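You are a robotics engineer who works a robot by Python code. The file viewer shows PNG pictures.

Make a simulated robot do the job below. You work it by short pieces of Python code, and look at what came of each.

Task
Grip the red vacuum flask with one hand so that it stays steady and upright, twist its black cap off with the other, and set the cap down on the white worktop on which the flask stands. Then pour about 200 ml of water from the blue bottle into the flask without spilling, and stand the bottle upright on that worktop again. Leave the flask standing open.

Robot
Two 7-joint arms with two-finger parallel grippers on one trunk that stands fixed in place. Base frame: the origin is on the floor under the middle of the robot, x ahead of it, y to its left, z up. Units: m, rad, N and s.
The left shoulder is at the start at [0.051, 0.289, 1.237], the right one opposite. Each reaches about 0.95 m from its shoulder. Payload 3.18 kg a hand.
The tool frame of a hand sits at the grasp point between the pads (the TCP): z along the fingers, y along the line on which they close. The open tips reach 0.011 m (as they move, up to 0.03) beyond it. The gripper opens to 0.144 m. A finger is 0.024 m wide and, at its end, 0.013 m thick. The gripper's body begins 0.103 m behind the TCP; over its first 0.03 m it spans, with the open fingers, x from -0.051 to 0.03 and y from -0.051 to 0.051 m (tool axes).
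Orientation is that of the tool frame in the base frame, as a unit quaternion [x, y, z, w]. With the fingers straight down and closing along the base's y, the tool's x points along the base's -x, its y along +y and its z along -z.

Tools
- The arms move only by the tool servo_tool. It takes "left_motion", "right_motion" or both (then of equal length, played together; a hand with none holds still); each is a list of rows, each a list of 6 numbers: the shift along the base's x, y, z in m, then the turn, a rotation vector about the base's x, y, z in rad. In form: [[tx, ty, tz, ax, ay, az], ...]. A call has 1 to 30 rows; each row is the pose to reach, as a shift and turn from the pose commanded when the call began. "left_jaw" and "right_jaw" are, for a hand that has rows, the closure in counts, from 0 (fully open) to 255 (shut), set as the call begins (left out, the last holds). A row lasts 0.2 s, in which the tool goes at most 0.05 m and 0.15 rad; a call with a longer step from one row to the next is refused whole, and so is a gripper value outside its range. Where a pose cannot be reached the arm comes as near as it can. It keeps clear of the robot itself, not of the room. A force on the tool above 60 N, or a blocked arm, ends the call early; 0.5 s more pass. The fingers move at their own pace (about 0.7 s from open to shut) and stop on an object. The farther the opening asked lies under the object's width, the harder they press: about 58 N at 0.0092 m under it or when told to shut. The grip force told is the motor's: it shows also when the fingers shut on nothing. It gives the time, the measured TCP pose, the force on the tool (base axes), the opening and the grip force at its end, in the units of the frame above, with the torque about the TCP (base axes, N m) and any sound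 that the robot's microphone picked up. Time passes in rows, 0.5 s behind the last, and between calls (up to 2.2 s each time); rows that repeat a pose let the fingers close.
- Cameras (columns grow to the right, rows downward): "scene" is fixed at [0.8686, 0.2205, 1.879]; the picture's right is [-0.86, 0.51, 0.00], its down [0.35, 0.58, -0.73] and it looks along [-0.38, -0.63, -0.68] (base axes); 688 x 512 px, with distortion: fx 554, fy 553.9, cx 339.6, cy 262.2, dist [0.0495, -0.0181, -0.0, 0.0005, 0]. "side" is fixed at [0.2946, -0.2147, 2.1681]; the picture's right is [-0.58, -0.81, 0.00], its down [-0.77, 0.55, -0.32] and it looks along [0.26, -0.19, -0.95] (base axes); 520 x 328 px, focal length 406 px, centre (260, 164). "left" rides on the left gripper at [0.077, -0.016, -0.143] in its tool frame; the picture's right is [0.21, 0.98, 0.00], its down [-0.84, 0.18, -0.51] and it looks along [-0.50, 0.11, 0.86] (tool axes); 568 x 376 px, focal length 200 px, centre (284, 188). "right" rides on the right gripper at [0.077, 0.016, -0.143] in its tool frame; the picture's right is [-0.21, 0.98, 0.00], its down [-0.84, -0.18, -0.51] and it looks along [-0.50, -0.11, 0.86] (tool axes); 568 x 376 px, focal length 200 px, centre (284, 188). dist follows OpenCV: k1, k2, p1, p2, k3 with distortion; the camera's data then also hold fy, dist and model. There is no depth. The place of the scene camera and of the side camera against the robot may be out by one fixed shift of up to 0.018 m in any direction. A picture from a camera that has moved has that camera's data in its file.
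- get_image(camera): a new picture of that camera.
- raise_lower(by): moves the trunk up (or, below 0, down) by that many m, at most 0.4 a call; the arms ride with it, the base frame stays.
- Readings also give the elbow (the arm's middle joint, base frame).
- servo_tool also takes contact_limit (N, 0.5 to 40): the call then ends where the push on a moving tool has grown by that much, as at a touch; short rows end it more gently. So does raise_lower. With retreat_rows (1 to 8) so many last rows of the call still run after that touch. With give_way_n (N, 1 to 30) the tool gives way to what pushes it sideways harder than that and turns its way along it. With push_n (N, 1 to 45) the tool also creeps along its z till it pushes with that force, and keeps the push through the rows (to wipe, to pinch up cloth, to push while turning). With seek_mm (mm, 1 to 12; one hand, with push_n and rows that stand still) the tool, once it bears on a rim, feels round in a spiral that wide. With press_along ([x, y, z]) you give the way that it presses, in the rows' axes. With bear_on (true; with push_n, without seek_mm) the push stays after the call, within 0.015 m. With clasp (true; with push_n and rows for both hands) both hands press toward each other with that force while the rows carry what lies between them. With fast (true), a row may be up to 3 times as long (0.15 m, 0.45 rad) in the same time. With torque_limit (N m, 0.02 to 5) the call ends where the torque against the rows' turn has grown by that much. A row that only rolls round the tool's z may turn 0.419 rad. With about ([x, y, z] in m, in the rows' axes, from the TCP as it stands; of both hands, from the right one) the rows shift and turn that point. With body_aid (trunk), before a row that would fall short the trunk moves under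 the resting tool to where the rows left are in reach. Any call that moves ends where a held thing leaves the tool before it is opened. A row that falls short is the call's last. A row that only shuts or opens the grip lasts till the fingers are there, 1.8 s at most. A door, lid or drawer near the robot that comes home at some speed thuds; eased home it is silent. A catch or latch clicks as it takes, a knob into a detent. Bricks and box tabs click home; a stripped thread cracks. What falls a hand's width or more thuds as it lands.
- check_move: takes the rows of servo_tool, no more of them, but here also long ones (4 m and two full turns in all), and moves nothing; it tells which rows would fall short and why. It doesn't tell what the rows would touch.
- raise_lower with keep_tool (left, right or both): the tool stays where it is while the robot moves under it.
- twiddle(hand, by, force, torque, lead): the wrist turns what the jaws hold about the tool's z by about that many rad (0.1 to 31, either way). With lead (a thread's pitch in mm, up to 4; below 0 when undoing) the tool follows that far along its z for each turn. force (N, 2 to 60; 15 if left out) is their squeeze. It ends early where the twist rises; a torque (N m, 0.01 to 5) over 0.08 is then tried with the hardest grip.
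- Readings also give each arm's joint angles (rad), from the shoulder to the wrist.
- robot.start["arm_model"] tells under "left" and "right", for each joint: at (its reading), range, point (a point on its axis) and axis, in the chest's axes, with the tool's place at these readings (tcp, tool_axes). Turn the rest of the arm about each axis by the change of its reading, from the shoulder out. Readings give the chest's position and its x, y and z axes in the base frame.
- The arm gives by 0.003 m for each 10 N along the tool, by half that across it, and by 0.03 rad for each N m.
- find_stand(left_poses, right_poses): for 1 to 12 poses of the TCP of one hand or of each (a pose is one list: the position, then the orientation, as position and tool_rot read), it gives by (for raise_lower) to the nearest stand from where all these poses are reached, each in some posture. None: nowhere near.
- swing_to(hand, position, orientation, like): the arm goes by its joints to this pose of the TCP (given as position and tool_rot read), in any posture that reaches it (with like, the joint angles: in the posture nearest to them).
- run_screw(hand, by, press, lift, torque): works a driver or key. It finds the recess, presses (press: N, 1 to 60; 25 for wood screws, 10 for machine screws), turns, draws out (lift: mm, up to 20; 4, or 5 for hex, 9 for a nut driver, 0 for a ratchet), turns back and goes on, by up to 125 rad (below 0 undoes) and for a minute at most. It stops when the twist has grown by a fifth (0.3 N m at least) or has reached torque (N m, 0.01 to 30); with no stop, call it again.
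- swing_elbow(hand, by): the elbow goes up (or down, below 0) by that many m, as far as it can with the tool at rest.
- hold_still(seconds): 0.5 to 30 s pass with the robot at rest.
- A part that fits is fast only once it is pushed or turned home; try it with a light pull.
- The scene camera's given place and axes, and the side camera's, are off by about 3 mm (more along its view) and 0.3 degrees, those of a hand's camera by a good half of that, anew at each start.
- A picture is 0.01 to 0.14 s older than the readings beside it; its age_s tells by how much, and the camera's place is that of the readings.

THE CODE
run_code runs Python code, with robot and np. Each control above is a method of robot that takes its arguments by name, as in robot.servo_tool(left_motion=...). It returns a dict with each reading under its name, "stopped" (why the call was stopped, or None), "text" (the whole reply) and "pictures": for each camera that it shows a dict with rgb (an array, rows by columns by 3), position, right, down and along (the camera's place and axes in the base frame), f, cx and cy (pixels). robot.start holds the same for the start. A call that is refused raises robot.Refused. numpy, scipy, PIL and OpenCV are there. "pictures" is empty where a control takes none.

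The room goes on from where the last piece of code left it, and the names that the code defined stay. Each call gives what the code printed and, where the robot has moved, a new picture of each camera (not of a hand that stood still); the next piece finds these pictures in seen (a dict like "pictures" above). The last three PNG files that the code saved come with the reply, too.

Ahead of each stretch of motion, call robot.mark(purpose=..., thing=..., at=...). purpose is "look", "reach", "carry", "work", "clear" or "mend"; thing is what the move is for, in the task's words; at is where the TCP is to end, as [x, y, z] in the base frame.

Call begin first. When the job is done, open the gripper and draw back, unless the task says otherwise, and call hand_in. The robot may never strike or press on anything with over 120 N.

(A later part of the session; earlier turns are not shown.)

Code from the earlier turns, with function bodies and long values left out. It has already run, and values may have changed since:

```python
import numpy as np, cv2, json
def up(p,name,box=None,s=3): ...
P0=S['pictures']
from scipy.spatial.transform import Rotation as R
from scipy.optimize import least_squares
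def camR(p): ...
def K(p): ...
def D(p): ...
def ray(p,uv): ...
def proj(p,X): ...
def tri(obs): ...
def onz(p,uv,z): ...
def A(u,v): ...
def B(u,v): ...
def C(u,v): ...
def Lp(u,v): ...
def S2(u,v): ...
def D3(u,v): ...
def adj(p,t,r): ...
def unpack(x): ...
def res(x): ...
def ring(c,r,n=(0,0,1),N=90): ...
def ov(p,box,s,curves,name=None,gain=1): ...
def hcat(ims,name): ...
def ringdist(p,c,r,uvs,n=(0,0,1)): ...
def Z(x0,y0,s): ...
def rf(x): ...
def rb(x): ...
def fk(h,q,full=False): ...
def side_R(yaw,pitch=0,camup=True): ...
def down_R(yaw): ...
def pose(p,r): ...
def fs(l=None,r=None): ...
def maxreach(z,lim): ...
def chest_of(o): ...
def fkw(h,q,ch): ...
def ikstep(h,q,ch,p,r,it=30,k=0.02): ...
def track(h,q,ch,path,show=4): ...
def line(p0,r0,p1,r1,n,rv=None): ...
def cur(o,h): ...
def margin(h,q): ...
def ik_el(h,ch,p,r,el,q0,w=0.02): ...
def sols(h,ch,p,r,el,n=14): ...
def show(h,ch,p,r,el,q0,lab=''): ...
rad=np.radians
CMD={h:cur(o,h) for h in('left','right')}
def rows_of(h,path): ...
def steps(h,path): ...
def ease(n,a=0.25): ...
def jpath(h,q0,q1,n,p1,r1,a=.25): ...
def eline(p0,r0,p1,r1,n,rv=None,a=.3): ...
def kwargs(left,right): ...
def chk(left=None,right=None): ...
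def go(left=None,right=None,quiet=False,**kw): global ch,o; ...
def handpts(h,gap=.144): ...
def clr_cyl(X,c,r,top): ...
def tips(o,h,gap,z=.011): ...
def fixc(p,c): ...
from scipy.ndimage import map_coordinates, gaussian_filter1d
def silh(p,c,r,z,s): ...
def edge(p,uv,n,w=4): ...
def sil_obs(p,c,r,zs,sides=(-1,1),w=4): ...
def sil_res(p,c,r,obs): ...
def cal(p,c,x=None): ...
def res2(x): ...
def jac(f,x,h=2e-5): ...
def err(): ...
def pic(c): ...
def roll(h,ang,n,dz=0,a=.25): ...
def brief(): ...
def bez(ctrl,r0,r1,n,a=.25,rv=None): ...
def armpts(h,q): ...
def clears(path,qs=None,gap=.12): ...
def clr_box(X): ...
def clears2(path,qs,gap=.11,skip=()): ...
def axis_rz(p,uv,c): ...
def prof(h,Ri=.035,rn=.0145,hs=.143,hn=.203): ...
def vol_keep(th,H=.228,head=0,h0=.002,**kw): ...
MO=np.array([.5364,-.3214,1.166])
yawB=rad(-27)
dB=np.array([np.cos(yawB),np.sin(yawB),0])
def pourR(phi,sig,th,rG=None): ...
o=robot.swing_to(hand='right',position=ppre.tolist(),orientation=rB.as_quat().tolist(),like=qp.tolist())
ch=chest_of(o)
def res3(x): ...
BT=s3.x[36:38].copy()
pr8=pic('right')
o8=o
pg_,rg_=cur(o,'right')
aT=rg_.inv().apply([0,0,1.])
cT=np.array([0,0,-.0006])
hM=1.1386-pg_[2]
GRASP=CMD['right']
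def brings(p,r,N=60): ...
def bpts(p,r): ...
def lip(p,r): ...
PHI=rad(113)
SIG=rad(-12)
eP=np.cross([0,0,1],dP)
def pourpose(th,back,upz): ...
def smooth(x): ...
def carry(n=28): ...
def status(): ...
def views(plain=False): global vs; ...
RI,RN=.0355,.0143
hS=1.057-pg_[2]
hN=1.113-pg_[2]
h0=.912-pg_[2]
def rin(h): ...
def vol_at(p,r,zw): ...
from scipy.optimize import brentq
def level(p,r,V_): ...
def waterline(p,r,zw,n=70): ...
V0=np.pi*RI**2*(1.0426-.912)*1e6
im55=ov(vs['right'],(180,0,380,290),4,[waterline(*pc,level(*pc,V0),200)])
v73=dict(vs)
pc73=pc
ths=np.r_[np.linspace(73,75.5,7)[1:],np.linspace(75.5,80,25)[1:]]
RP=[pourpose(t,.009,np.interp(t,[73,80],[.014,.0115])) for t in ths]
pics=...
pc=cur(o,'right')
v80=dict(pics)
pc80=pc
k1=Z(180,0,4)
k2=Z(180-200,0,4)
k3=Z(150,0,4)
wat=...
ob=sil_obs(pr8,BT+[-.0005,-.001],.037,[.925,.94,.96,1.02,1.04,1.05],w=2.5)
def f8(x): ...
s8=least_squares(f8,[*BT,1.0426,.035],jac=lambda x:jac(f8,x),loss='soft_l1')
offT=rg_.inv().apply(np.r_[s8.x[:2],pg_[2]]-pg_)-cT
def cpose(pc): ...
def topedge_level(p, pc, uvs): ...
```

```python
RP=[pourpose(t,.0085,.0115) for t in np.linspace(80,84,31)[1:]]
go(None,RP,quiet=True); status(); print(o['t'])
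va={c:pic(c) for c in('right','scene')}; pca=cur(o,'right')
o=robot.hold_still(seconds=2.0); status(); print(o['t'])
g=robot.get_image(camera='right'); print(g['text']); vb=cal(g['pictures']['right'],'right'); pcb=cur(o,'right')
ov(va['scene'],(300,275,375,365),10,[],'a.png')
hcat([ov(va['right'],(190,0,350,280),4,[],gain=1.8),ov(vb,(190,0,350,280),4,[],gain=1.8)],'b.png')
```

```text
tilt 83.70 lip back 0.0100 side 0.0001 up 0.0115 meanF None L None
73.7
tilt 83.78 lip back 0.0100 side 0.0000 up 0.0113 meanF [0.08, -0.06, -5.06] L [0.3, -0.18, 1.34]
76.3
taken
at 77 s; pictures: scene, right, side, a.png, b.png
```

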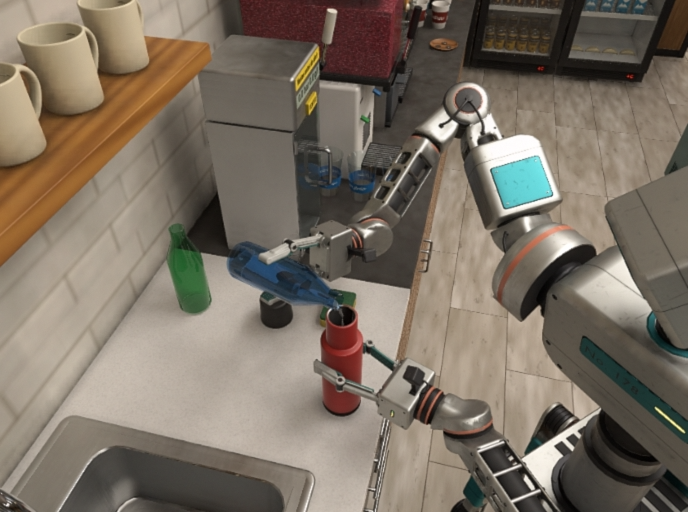

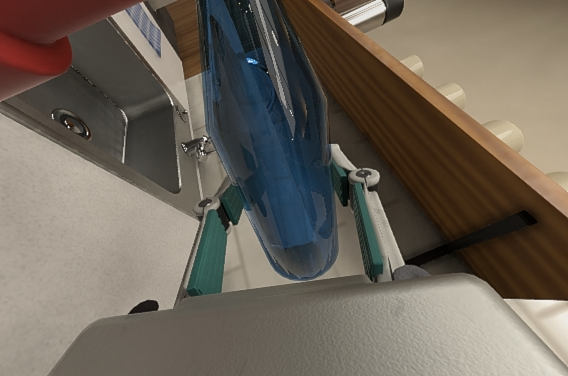

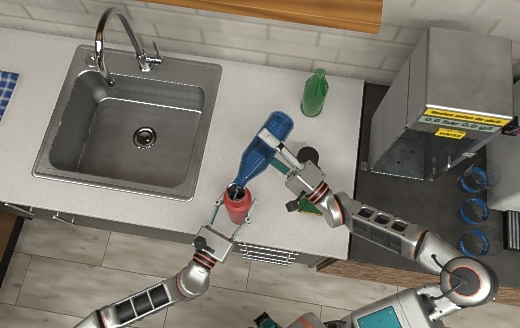

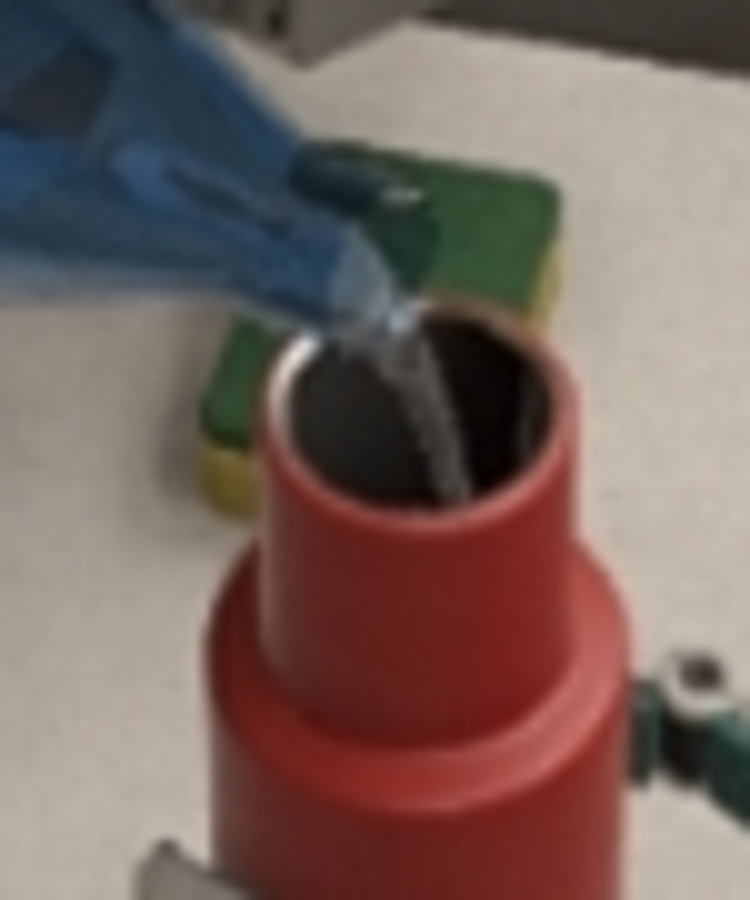

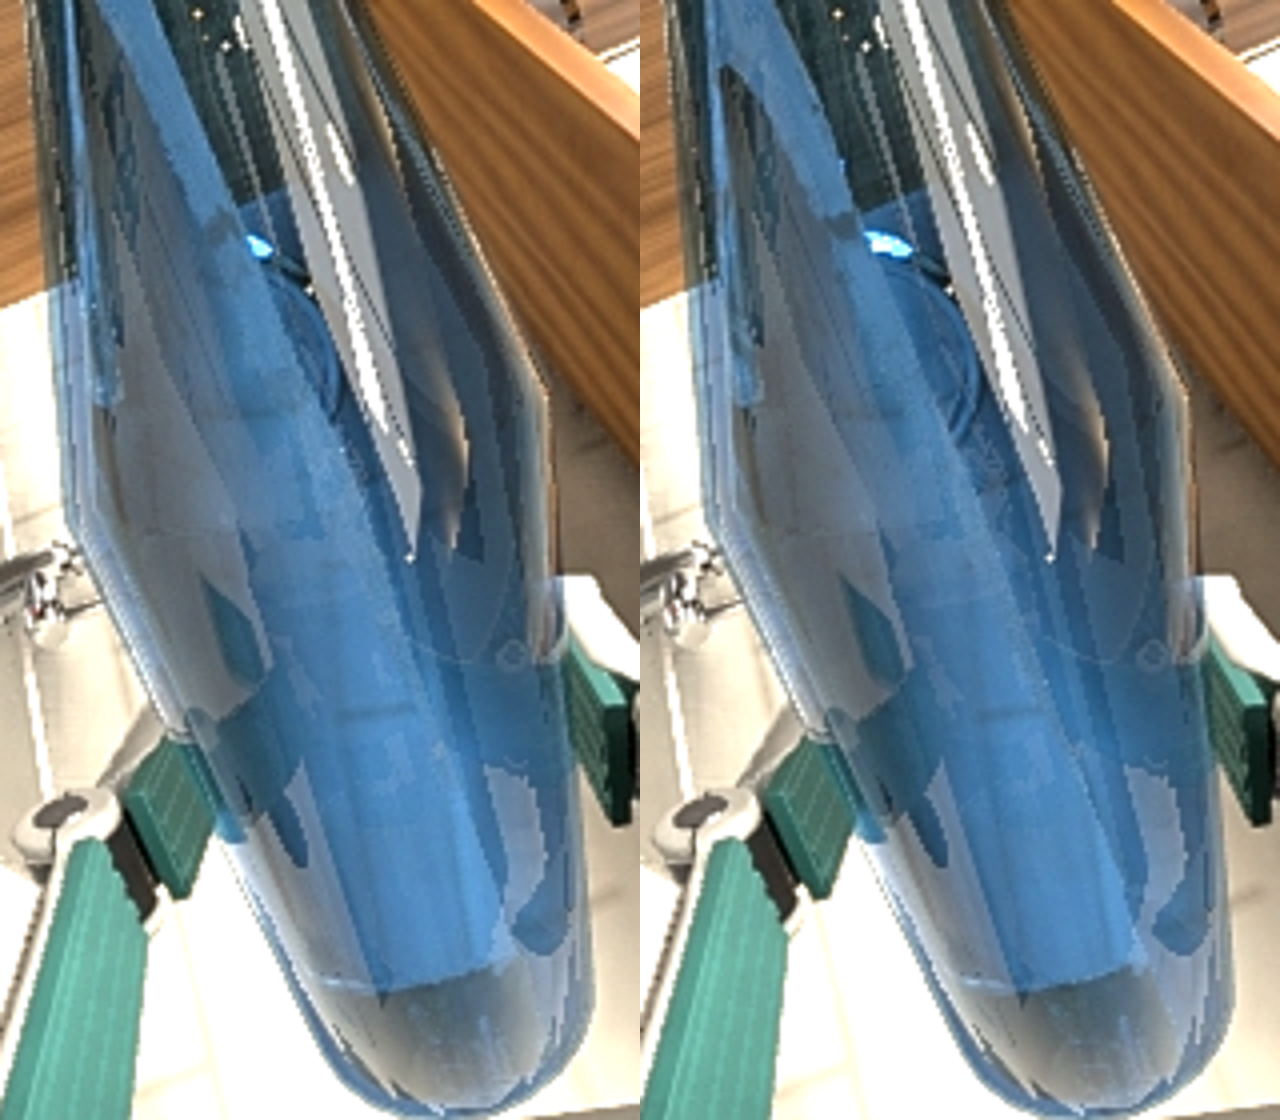

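```python
j1=Z(190,0,4); j2=Z(190-160,0,4)
print('a',topedge_level(va['right'],pca,[j1(155,10),j1(192,100),j1(225,185),j1(290,350),j1(345,460),j1(480,850)]))
print('b',topedge_level(vb,pcb,[j2(772,10),j2(818,100),j2(848,185),j2(915,350),j2(965,460),j2(1105,850)]))
def autoV(p,pc,rows=range(4,44,4)):
    uv=[]
    for y in rows:
        b=p['rgb'][y-1:y+2,:,2].astype(float).mean(0)-p['rgb'][y-1:y+2,:,0].astype(float).mean(0); g=gaussian_filter1d(b,1,order=1); i=208+g[208:262].argmin()
        d=.5*(g[i-1]-g[i+1])/(g[i-1]-2*g[i]+g[i+1]); uv.append((i+d,y))
    r_=np.array(topedge_level(p,pc,uv)); return np.median(r_,0),r_[:,1]
print(autoV(v73['right'],pc73,range(16,52,4)));print(autoV(v80['right'],pc80));print(autoV(va['right'],pca));print(autoV(vb,pcb))
vc=pic('right'); print(autoV(vc,pcb)); print('static',vol_at(*pcb,lip(*pcb)[0][2]))
```

```text
a [(0.0086, 460), (0.0087, 461), (0.0086, 460), (0.0085, 458), (0.0097, 474), (0.0085, 458)]
b [(0.0067, 432), (0.0076, 444), (0.0072, 438), (0.0071, 438), (0.0077, 445), (0.0063, 426)]
(array([ -0.0058, 554.    ]), array([555., 556., 561., 554., 554., 554., 553., 553., 554.]))
(array([  0.0067, 541.5   ]), array([443., 544., 428., 418., 544., 399., 542., 542., 542., 541.]))
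(array([ -0.0006, 337.5   ]), array([359., 350., 342., 333., 324., 316., 308., 302., 461., 462.]))
(array([ -0.0016, 321.    ]), array([438., 440., 441., 441., 324., 318., 309., 301., 292., 283.]))
(array([  0.0067, 431.5   ]), array([432., 431., 431., 432., 433., 435., 312., 303., 293., 432.]))
static 342.4997541852203
at 79 s; pictures: none, as the robot has not moved
```

```python
def autoV(p,pc,rows=range(4,44,4)):
    uv=[]
    for y in rows:
        b=p['rgb'][y-1:y+2,:,2].astype(float).mean(0)-p['rgb'][y-1:y+2,:,0].astype(float).mean(0); g=gaussian_filter1d(b,1,order=1)
        lo=int(215+.36*y); hi=int(236+.42*y); i=lo+g[lo:hi].argmin()
        d=np.clip(.5*(g[i-1]-g[i+1])/(g[i-1]-2*g[i]+g[i+1]),-1,1); uv.append((i+d,y))
    r_=np.array(topedge_level(p,pc,uv)); return np.median(r_,0),r_[:,1]
BACK=[pourpose(t,np.interp(t,[55,68],[.016,.008]),np.interp(t,[55,73,80],[.032,.015,.012])) for t in 86.5-31.5*ease(16,.35)]
log=[]
go(None,[pourpose(t,.0085,.0115) for t in np.linspace(84,86.5,20)[1:]],quiet=True); status()
try:
    for k in range(3):
        v=pic('right'); pc=cur(o,'right'); est=autoV(v,pc); log.append((v,pc)); print(o['t'],est)
        if est[0][1]<=373 or k==2: break
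        o=robot.hold_still(seconds=float(np.clip((est[0][1]-372)/10,.5,2.5))); status()
except Exception as e: print('err',e)
go(None,BACK+[BACK[-1]]*12,quiet=True); brief(); status()
v55=pic('right'); pc55=cur(o,'right'); cp=cpose(pc55)
hcat([ov(log[-1][0],(190,0,350,280),4,[],gain=1.8),ov(v55,(190,0,350,280),4,[],gain=1.6),ov(v55,(190,0,350,280),4,[waterline(*cp,level(*cp,319),150)],gain=1.6)],'a.png')
```

```text
tilt 86.34 lip back 0.0089 side -0.0013 up 0.0117 meanF None L None
85.7 (array([  0.0094, 391.    ]), array([391., 391., 391., 391., 391., 391., 391., 391., 392., 395.]))
tilt 86.34 lip back 0.0085 side -0.0013 up 0.0110 meanF [0.01, -0.11, -4.66] L [0.46, -0.12, 1.24]
88.1 (array([  0.008, 371.5  ]), array([365., 369., 366., 369., 371., 374., 373., 374., 372., 372.]))
t 94.1 stopped None []
  left [0.5381, -0.3258, 1.0495] F [-0.3, -0.3, 0.9] T [0.01, 0.0, 0.04] gap 0.0707 57.7 q [1.827, -0.061, -1.707, 1.691, 0.002, -0.731, -1.143] el [0.4588, 0.2356, 1.0957]
  right [0.5902, -0.4467, 1.1338] F [0.1, -0.1, -3.8] T [0.1, 0.01, -0.01] gap 0.0705 55.4 q [0.545, 2.119, -0.565, 2.391, -0.541, -0.794, -1.227] el [0.0695, -0.6075, 1.2708]
tilt 54.91 lip back 0.0167 side -0.0004 up 0.0336 meanF [0.13, -0.08, -4.35] L [0.18, -0.17, 1.26]
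at 94 s; pictures: scene, right, side, a.png
```

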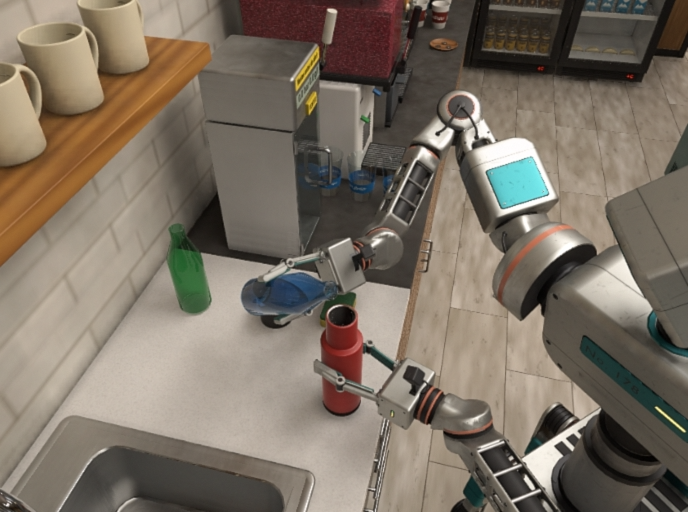

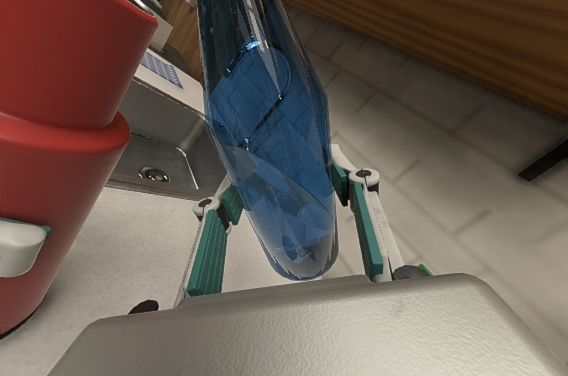

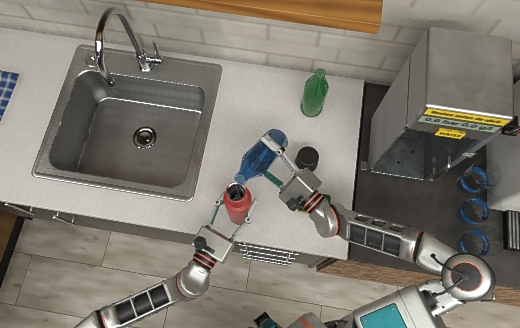

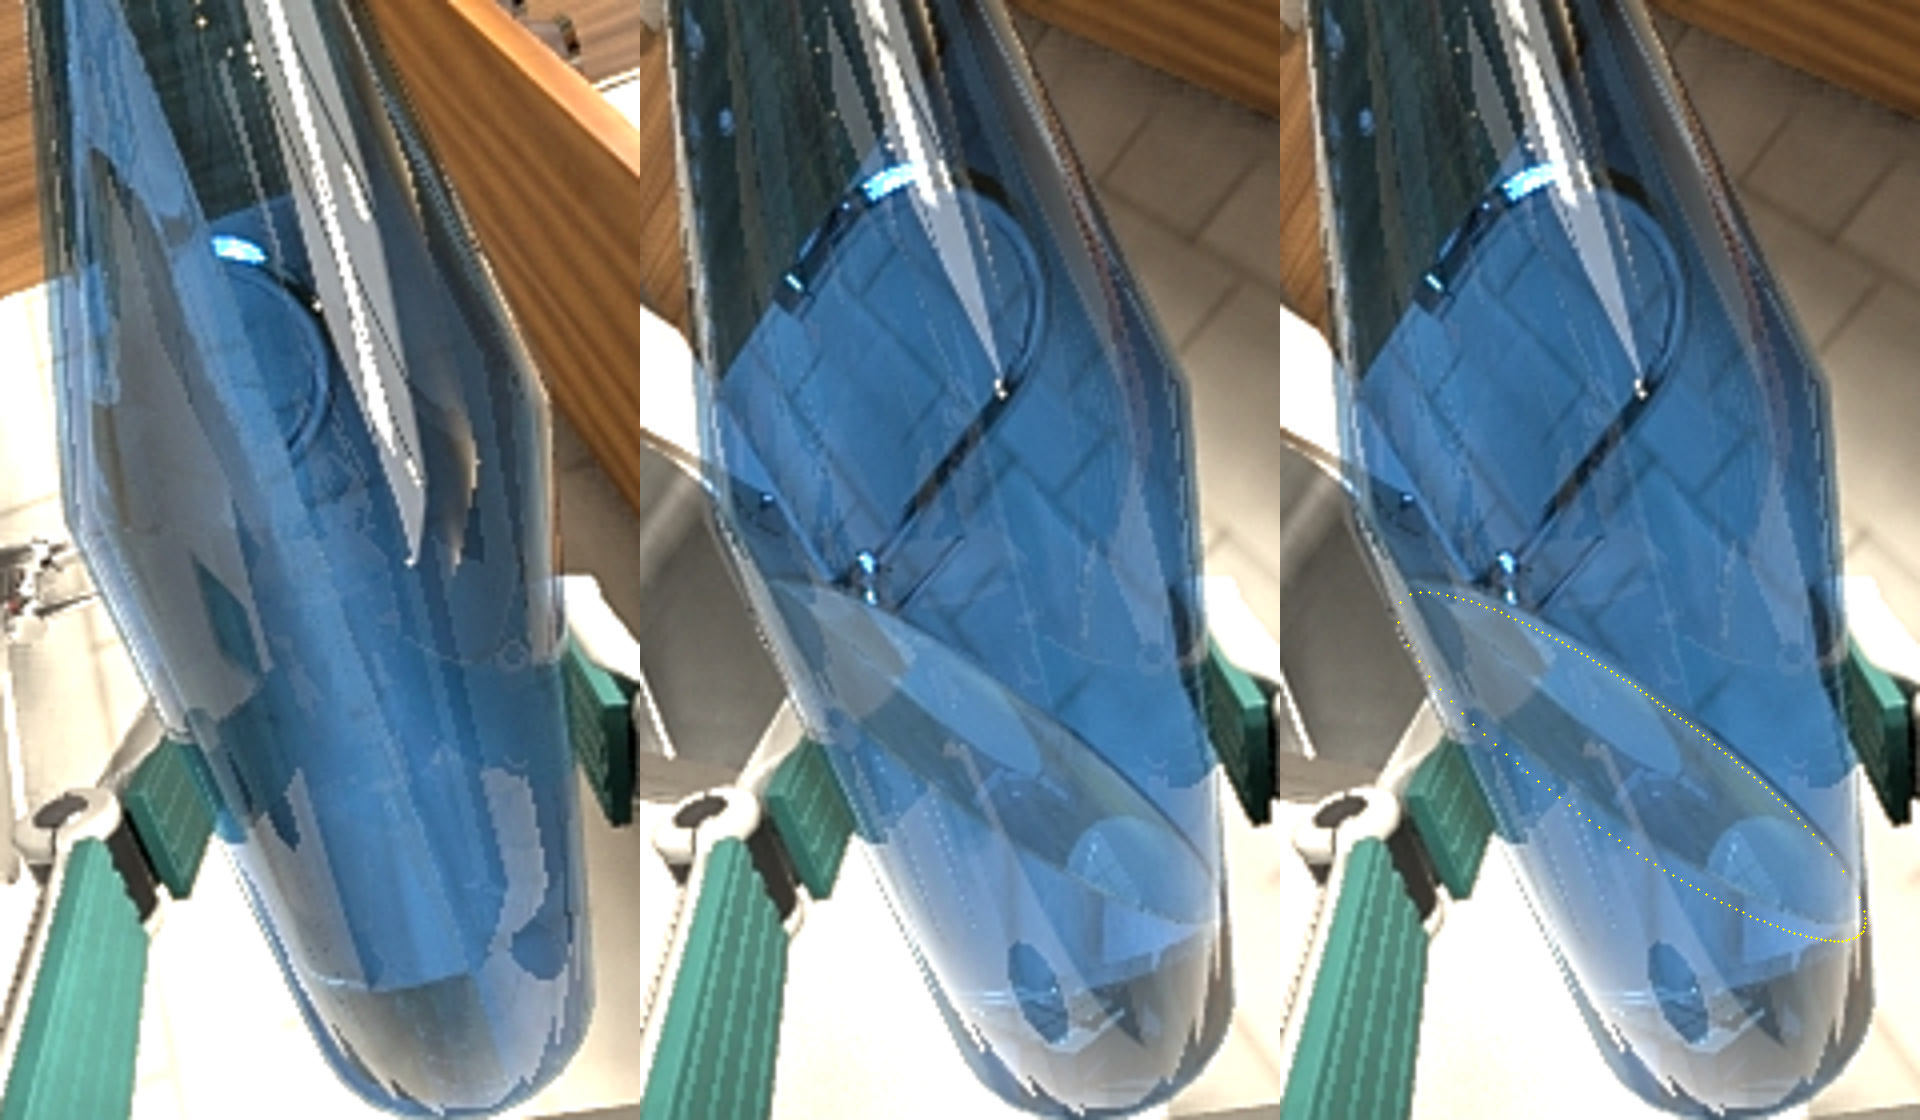

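```python
print(topedge_level(v55,pc55,[j2(850,592),j2(960,650),j2(1050,720),j2(1150,820)]))
pS,rS=CMD['right']; pE=GRASP[0]+[0,0,.008]-.008*dB; rE=GRASP[1]
def carry_back(n=26):
    base=bez([pS,pS+[.10,-.06,0],pE+[-.01,.005,.10],pE],rE,rE,n,a=.35); out=[]
    for (p,_),s_ in zip(base,ease(n,.35)):
        s=1-s_; k=smooth((s-.1)/.9); th=rad(55)*smooth((s-.25)/.75)
        rG=R.from_rotvec((rg_*rE.inv()).as_rotvec()*s)*rE
        out.append((p,R.from_rotvec(eP*th)*R.from_rotvec([0,0,(PHI-np.pi/2+SIG-yawB)*k])*rG))
    return out
RP=carry_back(); c=chk(None,RP); assert 'every row' in c['text']
qs=track('right',o['right_joint angles'],ch,RP,13); cl=clears2(RP,qs,.071,('blue',)); print(cl); assert min(cl.values())>.02
robot.mark(purpose='carry',thing='blue bottle',at=(pE-[0,0,.008]).tolist())
go(None,RP,quiet=True); brief(); err(); assert not o['stopped']
print('axis',cur(o,'right')[1].apply(aT))
go(None,line(pE,rE,pE-[0,0,.014],rE,8),contact_limit=4,quiet=True); brief()
```

```text
[(-0.0693, 337), (-0.069, 338), (-0.0707, 327), (-0.0743, 302)]
right 26 steps [0.023 0.129]
every row is in reach
r 12 [-0.29  1.98  0.33  1.91  0.12 -0.86 -1.06] e0.000 el [ 0.2  -0.62  1.21] wr [ 0.5  -0.5   1.11]
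r 25 [-0.85  2.31  0.55  1.3   0.34 -0.8  -0.75] e0.000 el [ 0.34 -0.55  1.19] wr [ 0.64 -0.52  1.04]
{'flask': 0.045, 'green': 0.05, 'cap': 0.034, 'table': 0.065, 'wall': 0.031, 'mach': 0.047, 'shelf': 0.253}
t 99.8 stopped None []
  left [0.5381, -0.3257, 1.0495] F [-0.2, -0.3, 0.7] T [0.04, -0.03, 0.0] gap 0.0707 58.0 q [1.829, -0.061, -1.707, 1.691, 0.003, -0.735, -1.143] el [0.4605, 0.2352, 1.0934]
  right [0.8657, -0.6379, 1.0099] F [-0.3, 0.6, -4.2] T [0.0, -0.01, -0.02] gap 0.0705 55.3 q [-0.82, 2.349, 0.464, 1.293, 0.339, -0.787, -0.679] el [0.3433, -0.5356, 1.1974]
left err [ 0.0008 -0.0016 -0.0005] [0.0008 0.0012 0.0024]
right err [ 0.0007 -0.0004 -0.0001] [-0.0025  0.0007  0.0035]
axis [0.0016 0.0068 1.    ]
t 101.8 stopped stopped in row 8 (right hand): the force on the tool changed by as much as was asked; the commanded pose now lies on the row's line, as far along as the tool got []
  left [0.5381, -0.3257, 1.0495] F [-0.1, 0.7, 2.7] T [0.05, -0.06, -0.02] gap 0.0707 57.7 q [1.829, -0.061, -1.707, 1.691, 0.003, -0.733, -1.143] el [0.459, 0.2314, 1.096]
  right [0.8645, -0.6383, 1.003] F [-0.7, -0.3, -0.6] T [0.05, -0.01, 0.0] gap 0.0705 56.0 q [-0.834, 2.346, 0.469, 1.295, 0.325, -0.796, -0.661] el [0.3436, -0.5405, 1.1963]
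at 102 s; pictures: scene, right, side
```

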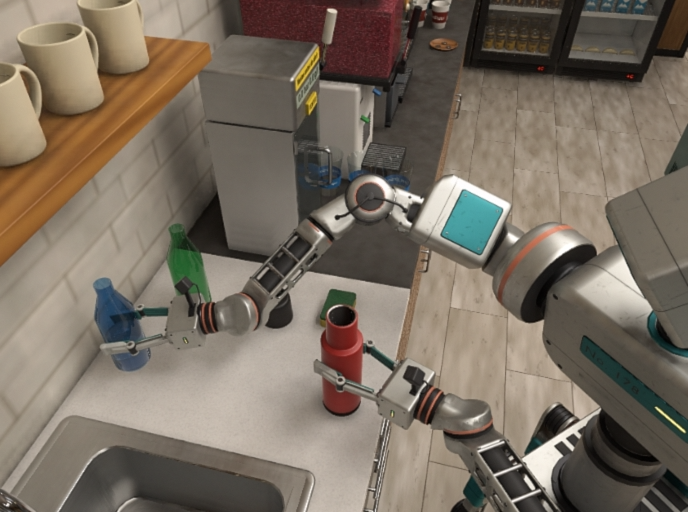

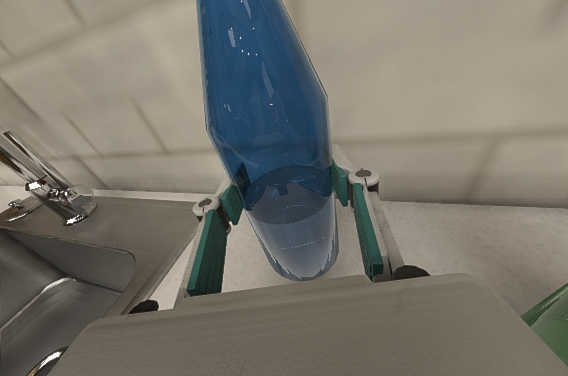

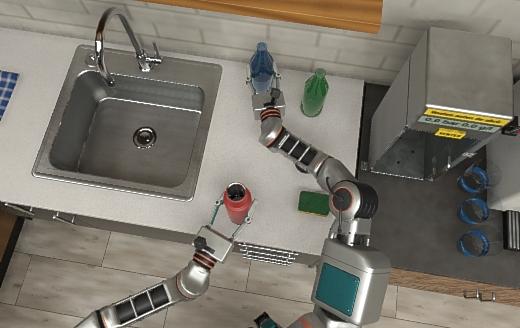

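```python
v9=cal(seen['right'],'right'); pc9=cur(o,'right'); cp=cpose(pc9); c9=cp[0]+cp[1].apply(cT)
zt=1.0432-200e-6/(np.pi*.0352**2); print(zt)
hcat([ov(v9,(225,140,355,290),7,[],gain=1.6),ov(v9,(225,140,355,290),7,[ring([c9[0],c9[1],zt],.0352,N=60)],gain=1.6)],'a.png')
ov(cal(seen['scene'],'scene'),(270,280,420,430),7,[],'b.png')
CMD['right']=(np.r_[pE[:2],1.0025],rE)
p,r=CMD['right']; RP=[(p,r)]*2+bez([p,p-.07*dB+[0,0,.02],p-.13*dB+[0,0,.09]],r,r,8,a=.35)
p,r=CMD['left']; dL=r.apply([0,0,1]); LP=[(p,r)]*2+bez([p,p-.08*dL,p-.15*dL+[0,0,.025]],r,r,8,a=.35)
chk(LP,RP); qs=track('right',o['right_joint angles'],ch,RP,10); print(clears2(RP,qs,.11)); print('end',clears2(RP[-1:],qs[-1:],.11))
```

```text
0.9918199176485357
left 10 steps [0.029 0.   ]
right 10 steps [0.031 0.   ]
every row is in reach
r 9 [-0.37  2.12  0.4   1.87  0.58 -1.13 -0.9 ] e0.000 el [ 0.24 -0.59  1.24] wr [ 0.53 -0.47  1.13]
{'flask': 0.047, 'blue': 0.018, 'green': 0.03, 'cap': 0.03, 'table': 0.057, 'wall': 0.025, 'mach': 0.056, 'shelf': 0.262}
end {'flask': 0.047, 'blue': 0.082, 'green': 0.048, 'cap': 0.084, 'table': 0.147, 'wall': 0.148, 'mach': 0.059, 'shelf': 0.262}
at 102 s; pictures: scene, side, a.png, b.png
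```

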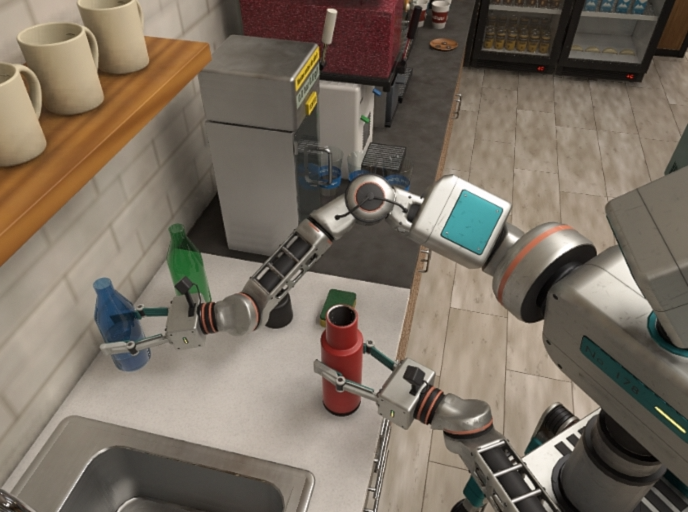

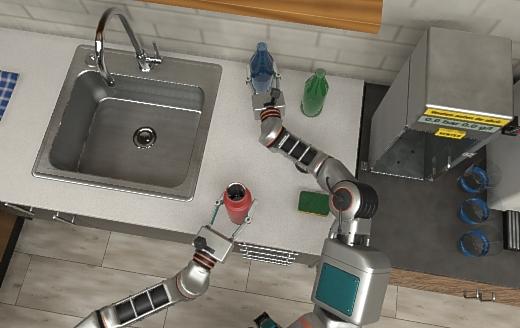

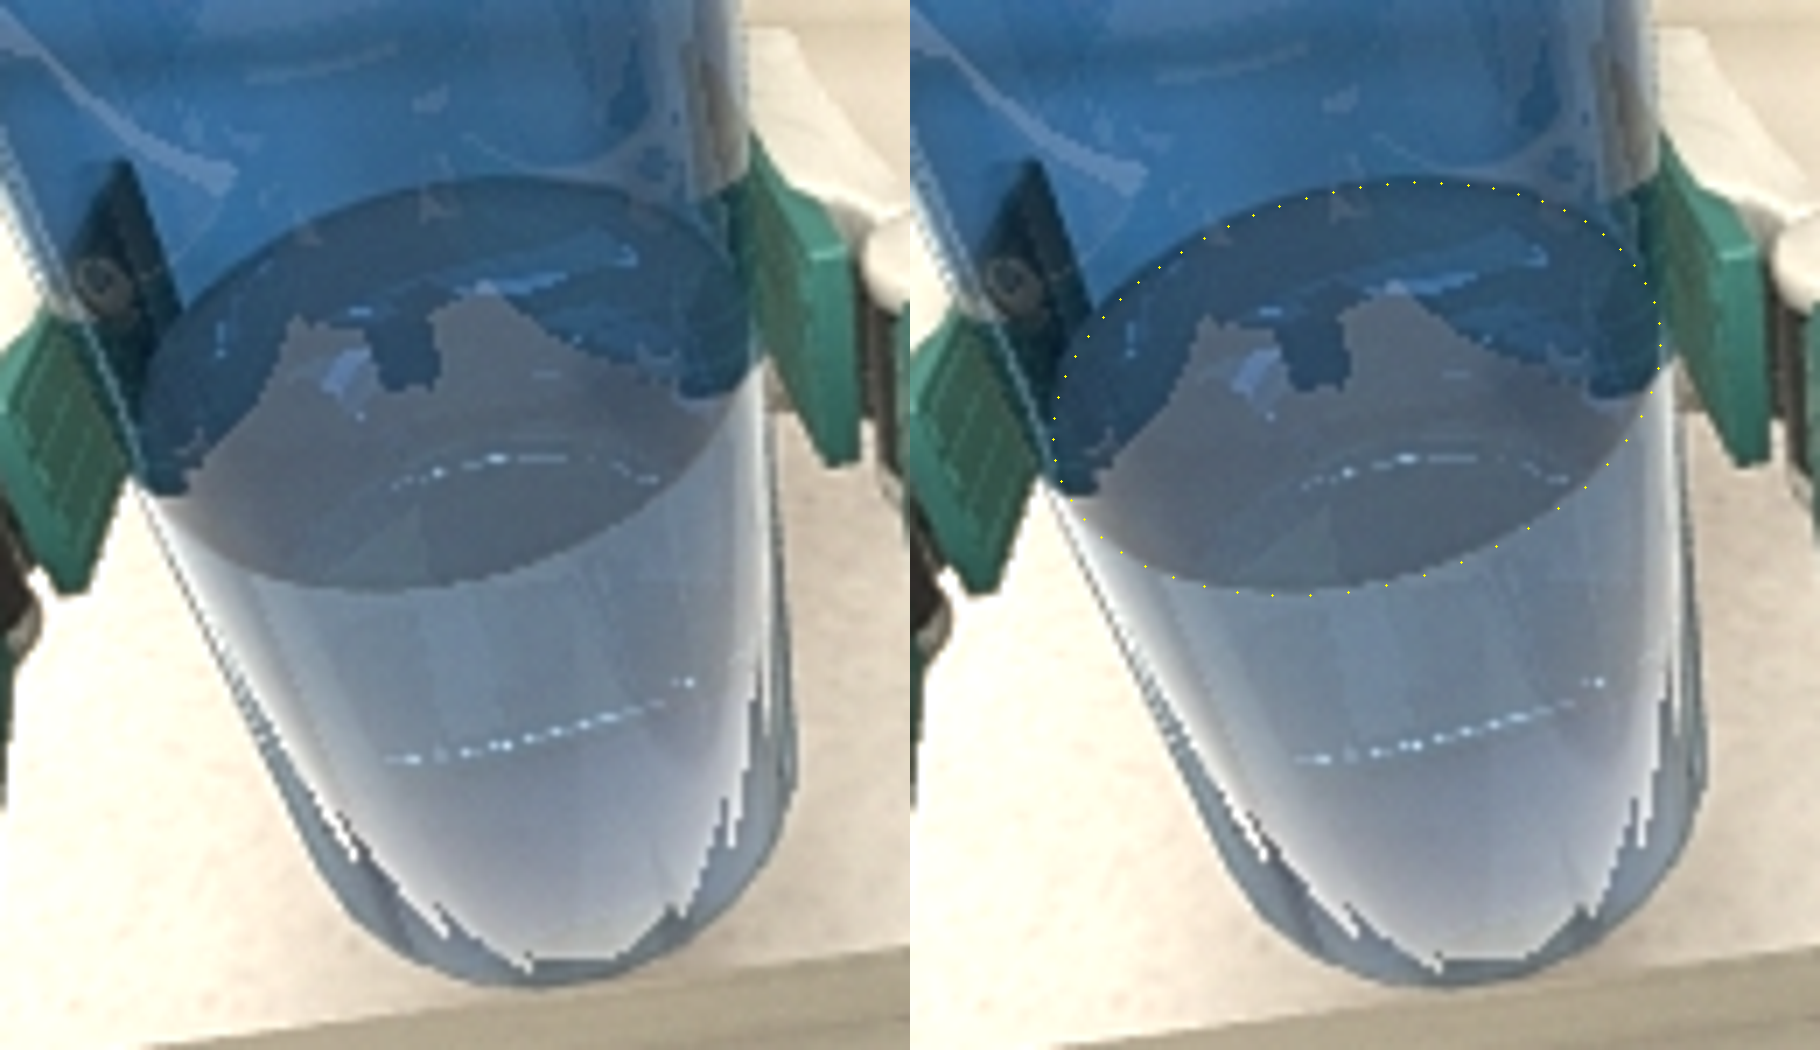

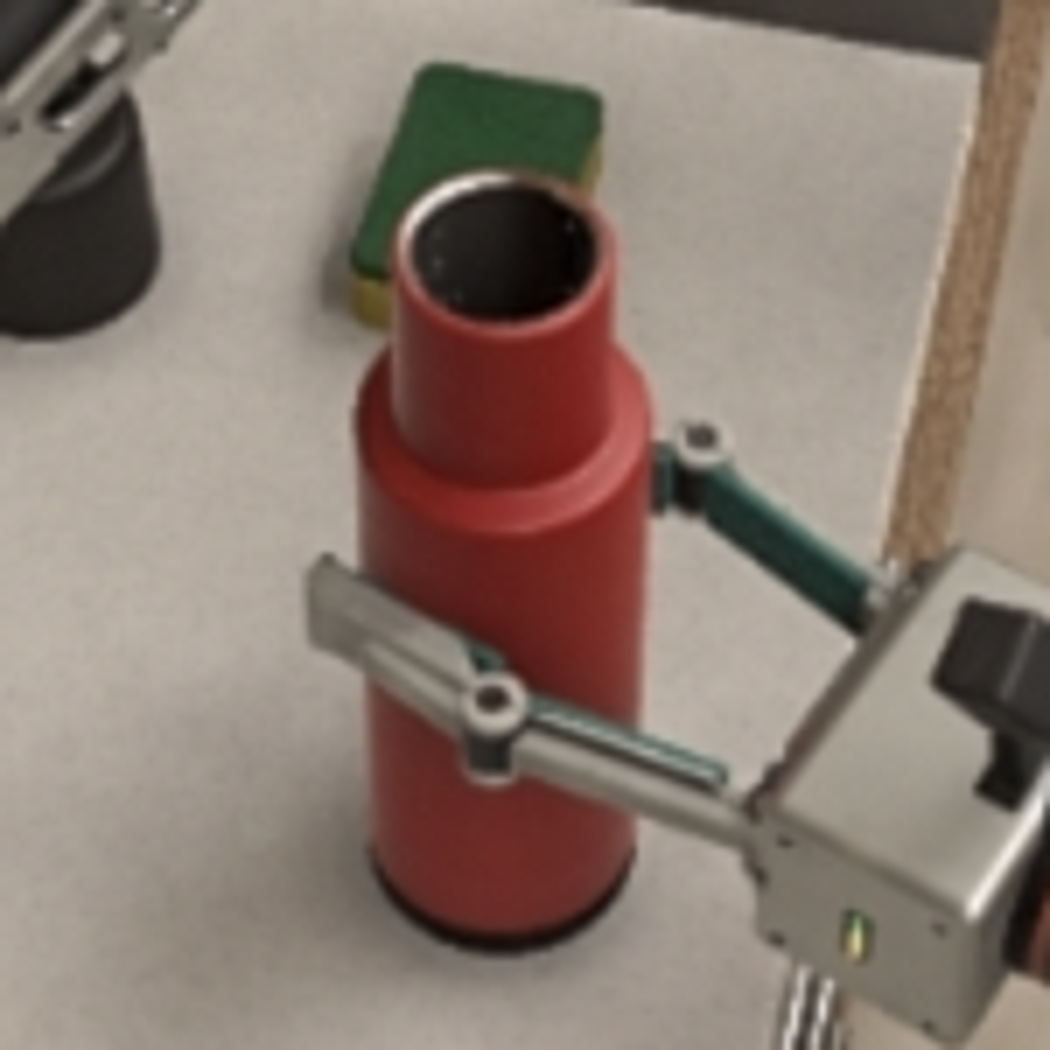

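```python
p,r=CMD['right']; RP=[(p,r)]*2+bez([p,p-.09*dB+[0,0,.025],p-.14*dB+[0,0,.19]],r,r,10,a=.35)
p,r=CMD['left']; LP=[(p,r)]*2+bez([p,p-.08*dL,p-.16*dL+[0,0,.025]],r,r,10,a=.35)
c=chk(LP,RP); qs=track('right',o['right_joint angles'],ch,RP,12); cl=clears2(RP,qs,.11); print(cl)
assert 'every row' in c['text'] and min(cl.values())>.015
robot.mark(purpose='clear',thing='blue bottle and red vacuum flask',at=RP[-1][0].tolist())
go(LP,RP,left_jaw=40,right_jaw=60,quiet=True); brief()
hcat([ov(P0['scene'],(70,210,420,440),2,[]),ov(pic('scene'),(70,210,420,440),2,[])],'a.png')
```

```text
left 12 steps [0.025 0.   ]
right 12 steps [0.038 0.   ]
every row is in reach
r 11 [-0.16  2.17  0.39  1.84  0.82 -1.07 -1.13] e0.000 el [ 0.21 -0.58  1.28] wr [ 0.52 -0.46  1.23]
{'flask': 0.051, 'blue': 0.018, 'green': 0.03, 'cap': 0.03, 'table': 0.057, 'wall': 0.025, 'mach': 0.059, 'shelf': 0.169}
t 105.7 stopped None []
  left [0.4705, -0.1818, 1.0749] F [0.7, 0.9, -0.7] T [0.01, 0.01, -0.01] gap 0.1209 0.0 q [1.883, 0.307, -1.693, 2.244, 0.127, -0.942, -1.148] el [0.4539, 0.3713, 1.1148]
  right [0.7404, -0.5738, 1.1902] F [-0.1, 0.3, 0.6] T [-0.01, 0.02, 0.02] gap 0.1094 0.0 q [-0.117, 2.244, 0.284, 1.841, 0.801, -1.005, -1.054] el [0.2058, -0.565, 1.3022]
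at 106 s; pictures: scene, right, left, side, a.png
```

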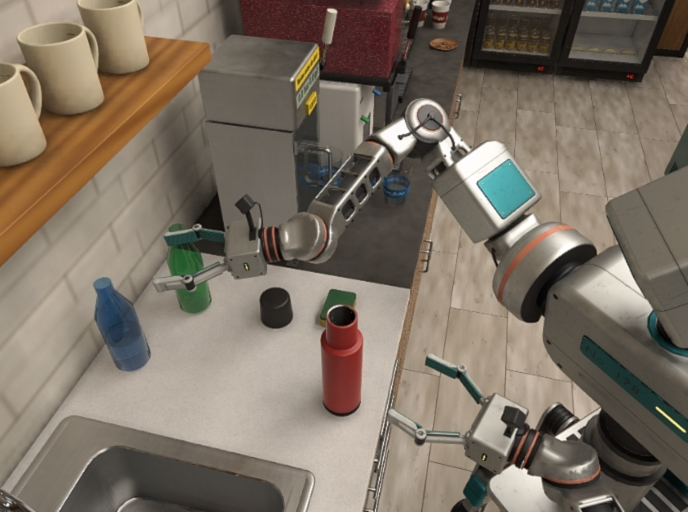

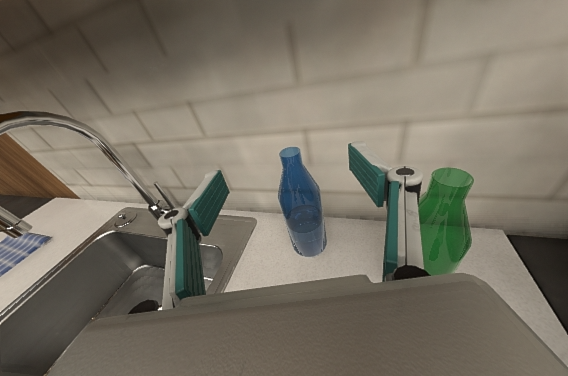

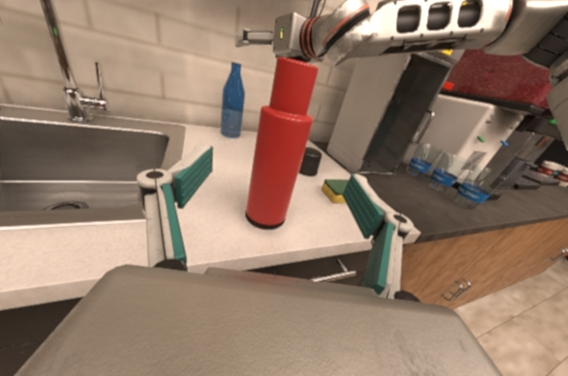

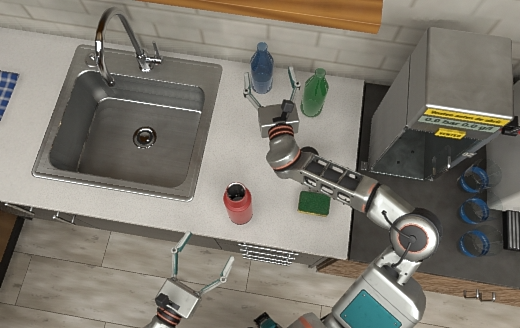

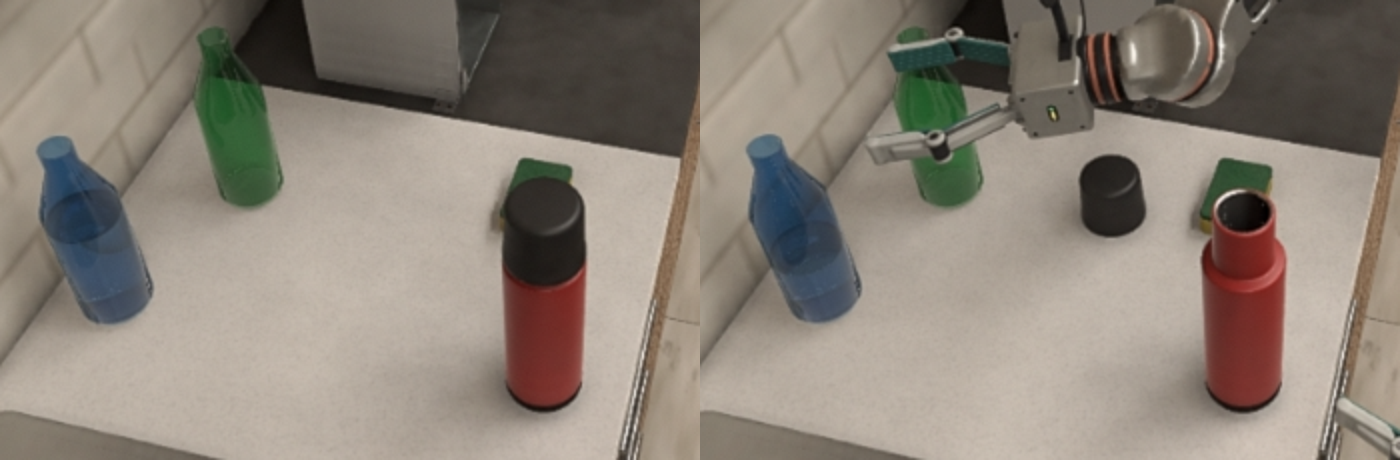

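Request:
hand_in()

```text
Handed in.
```

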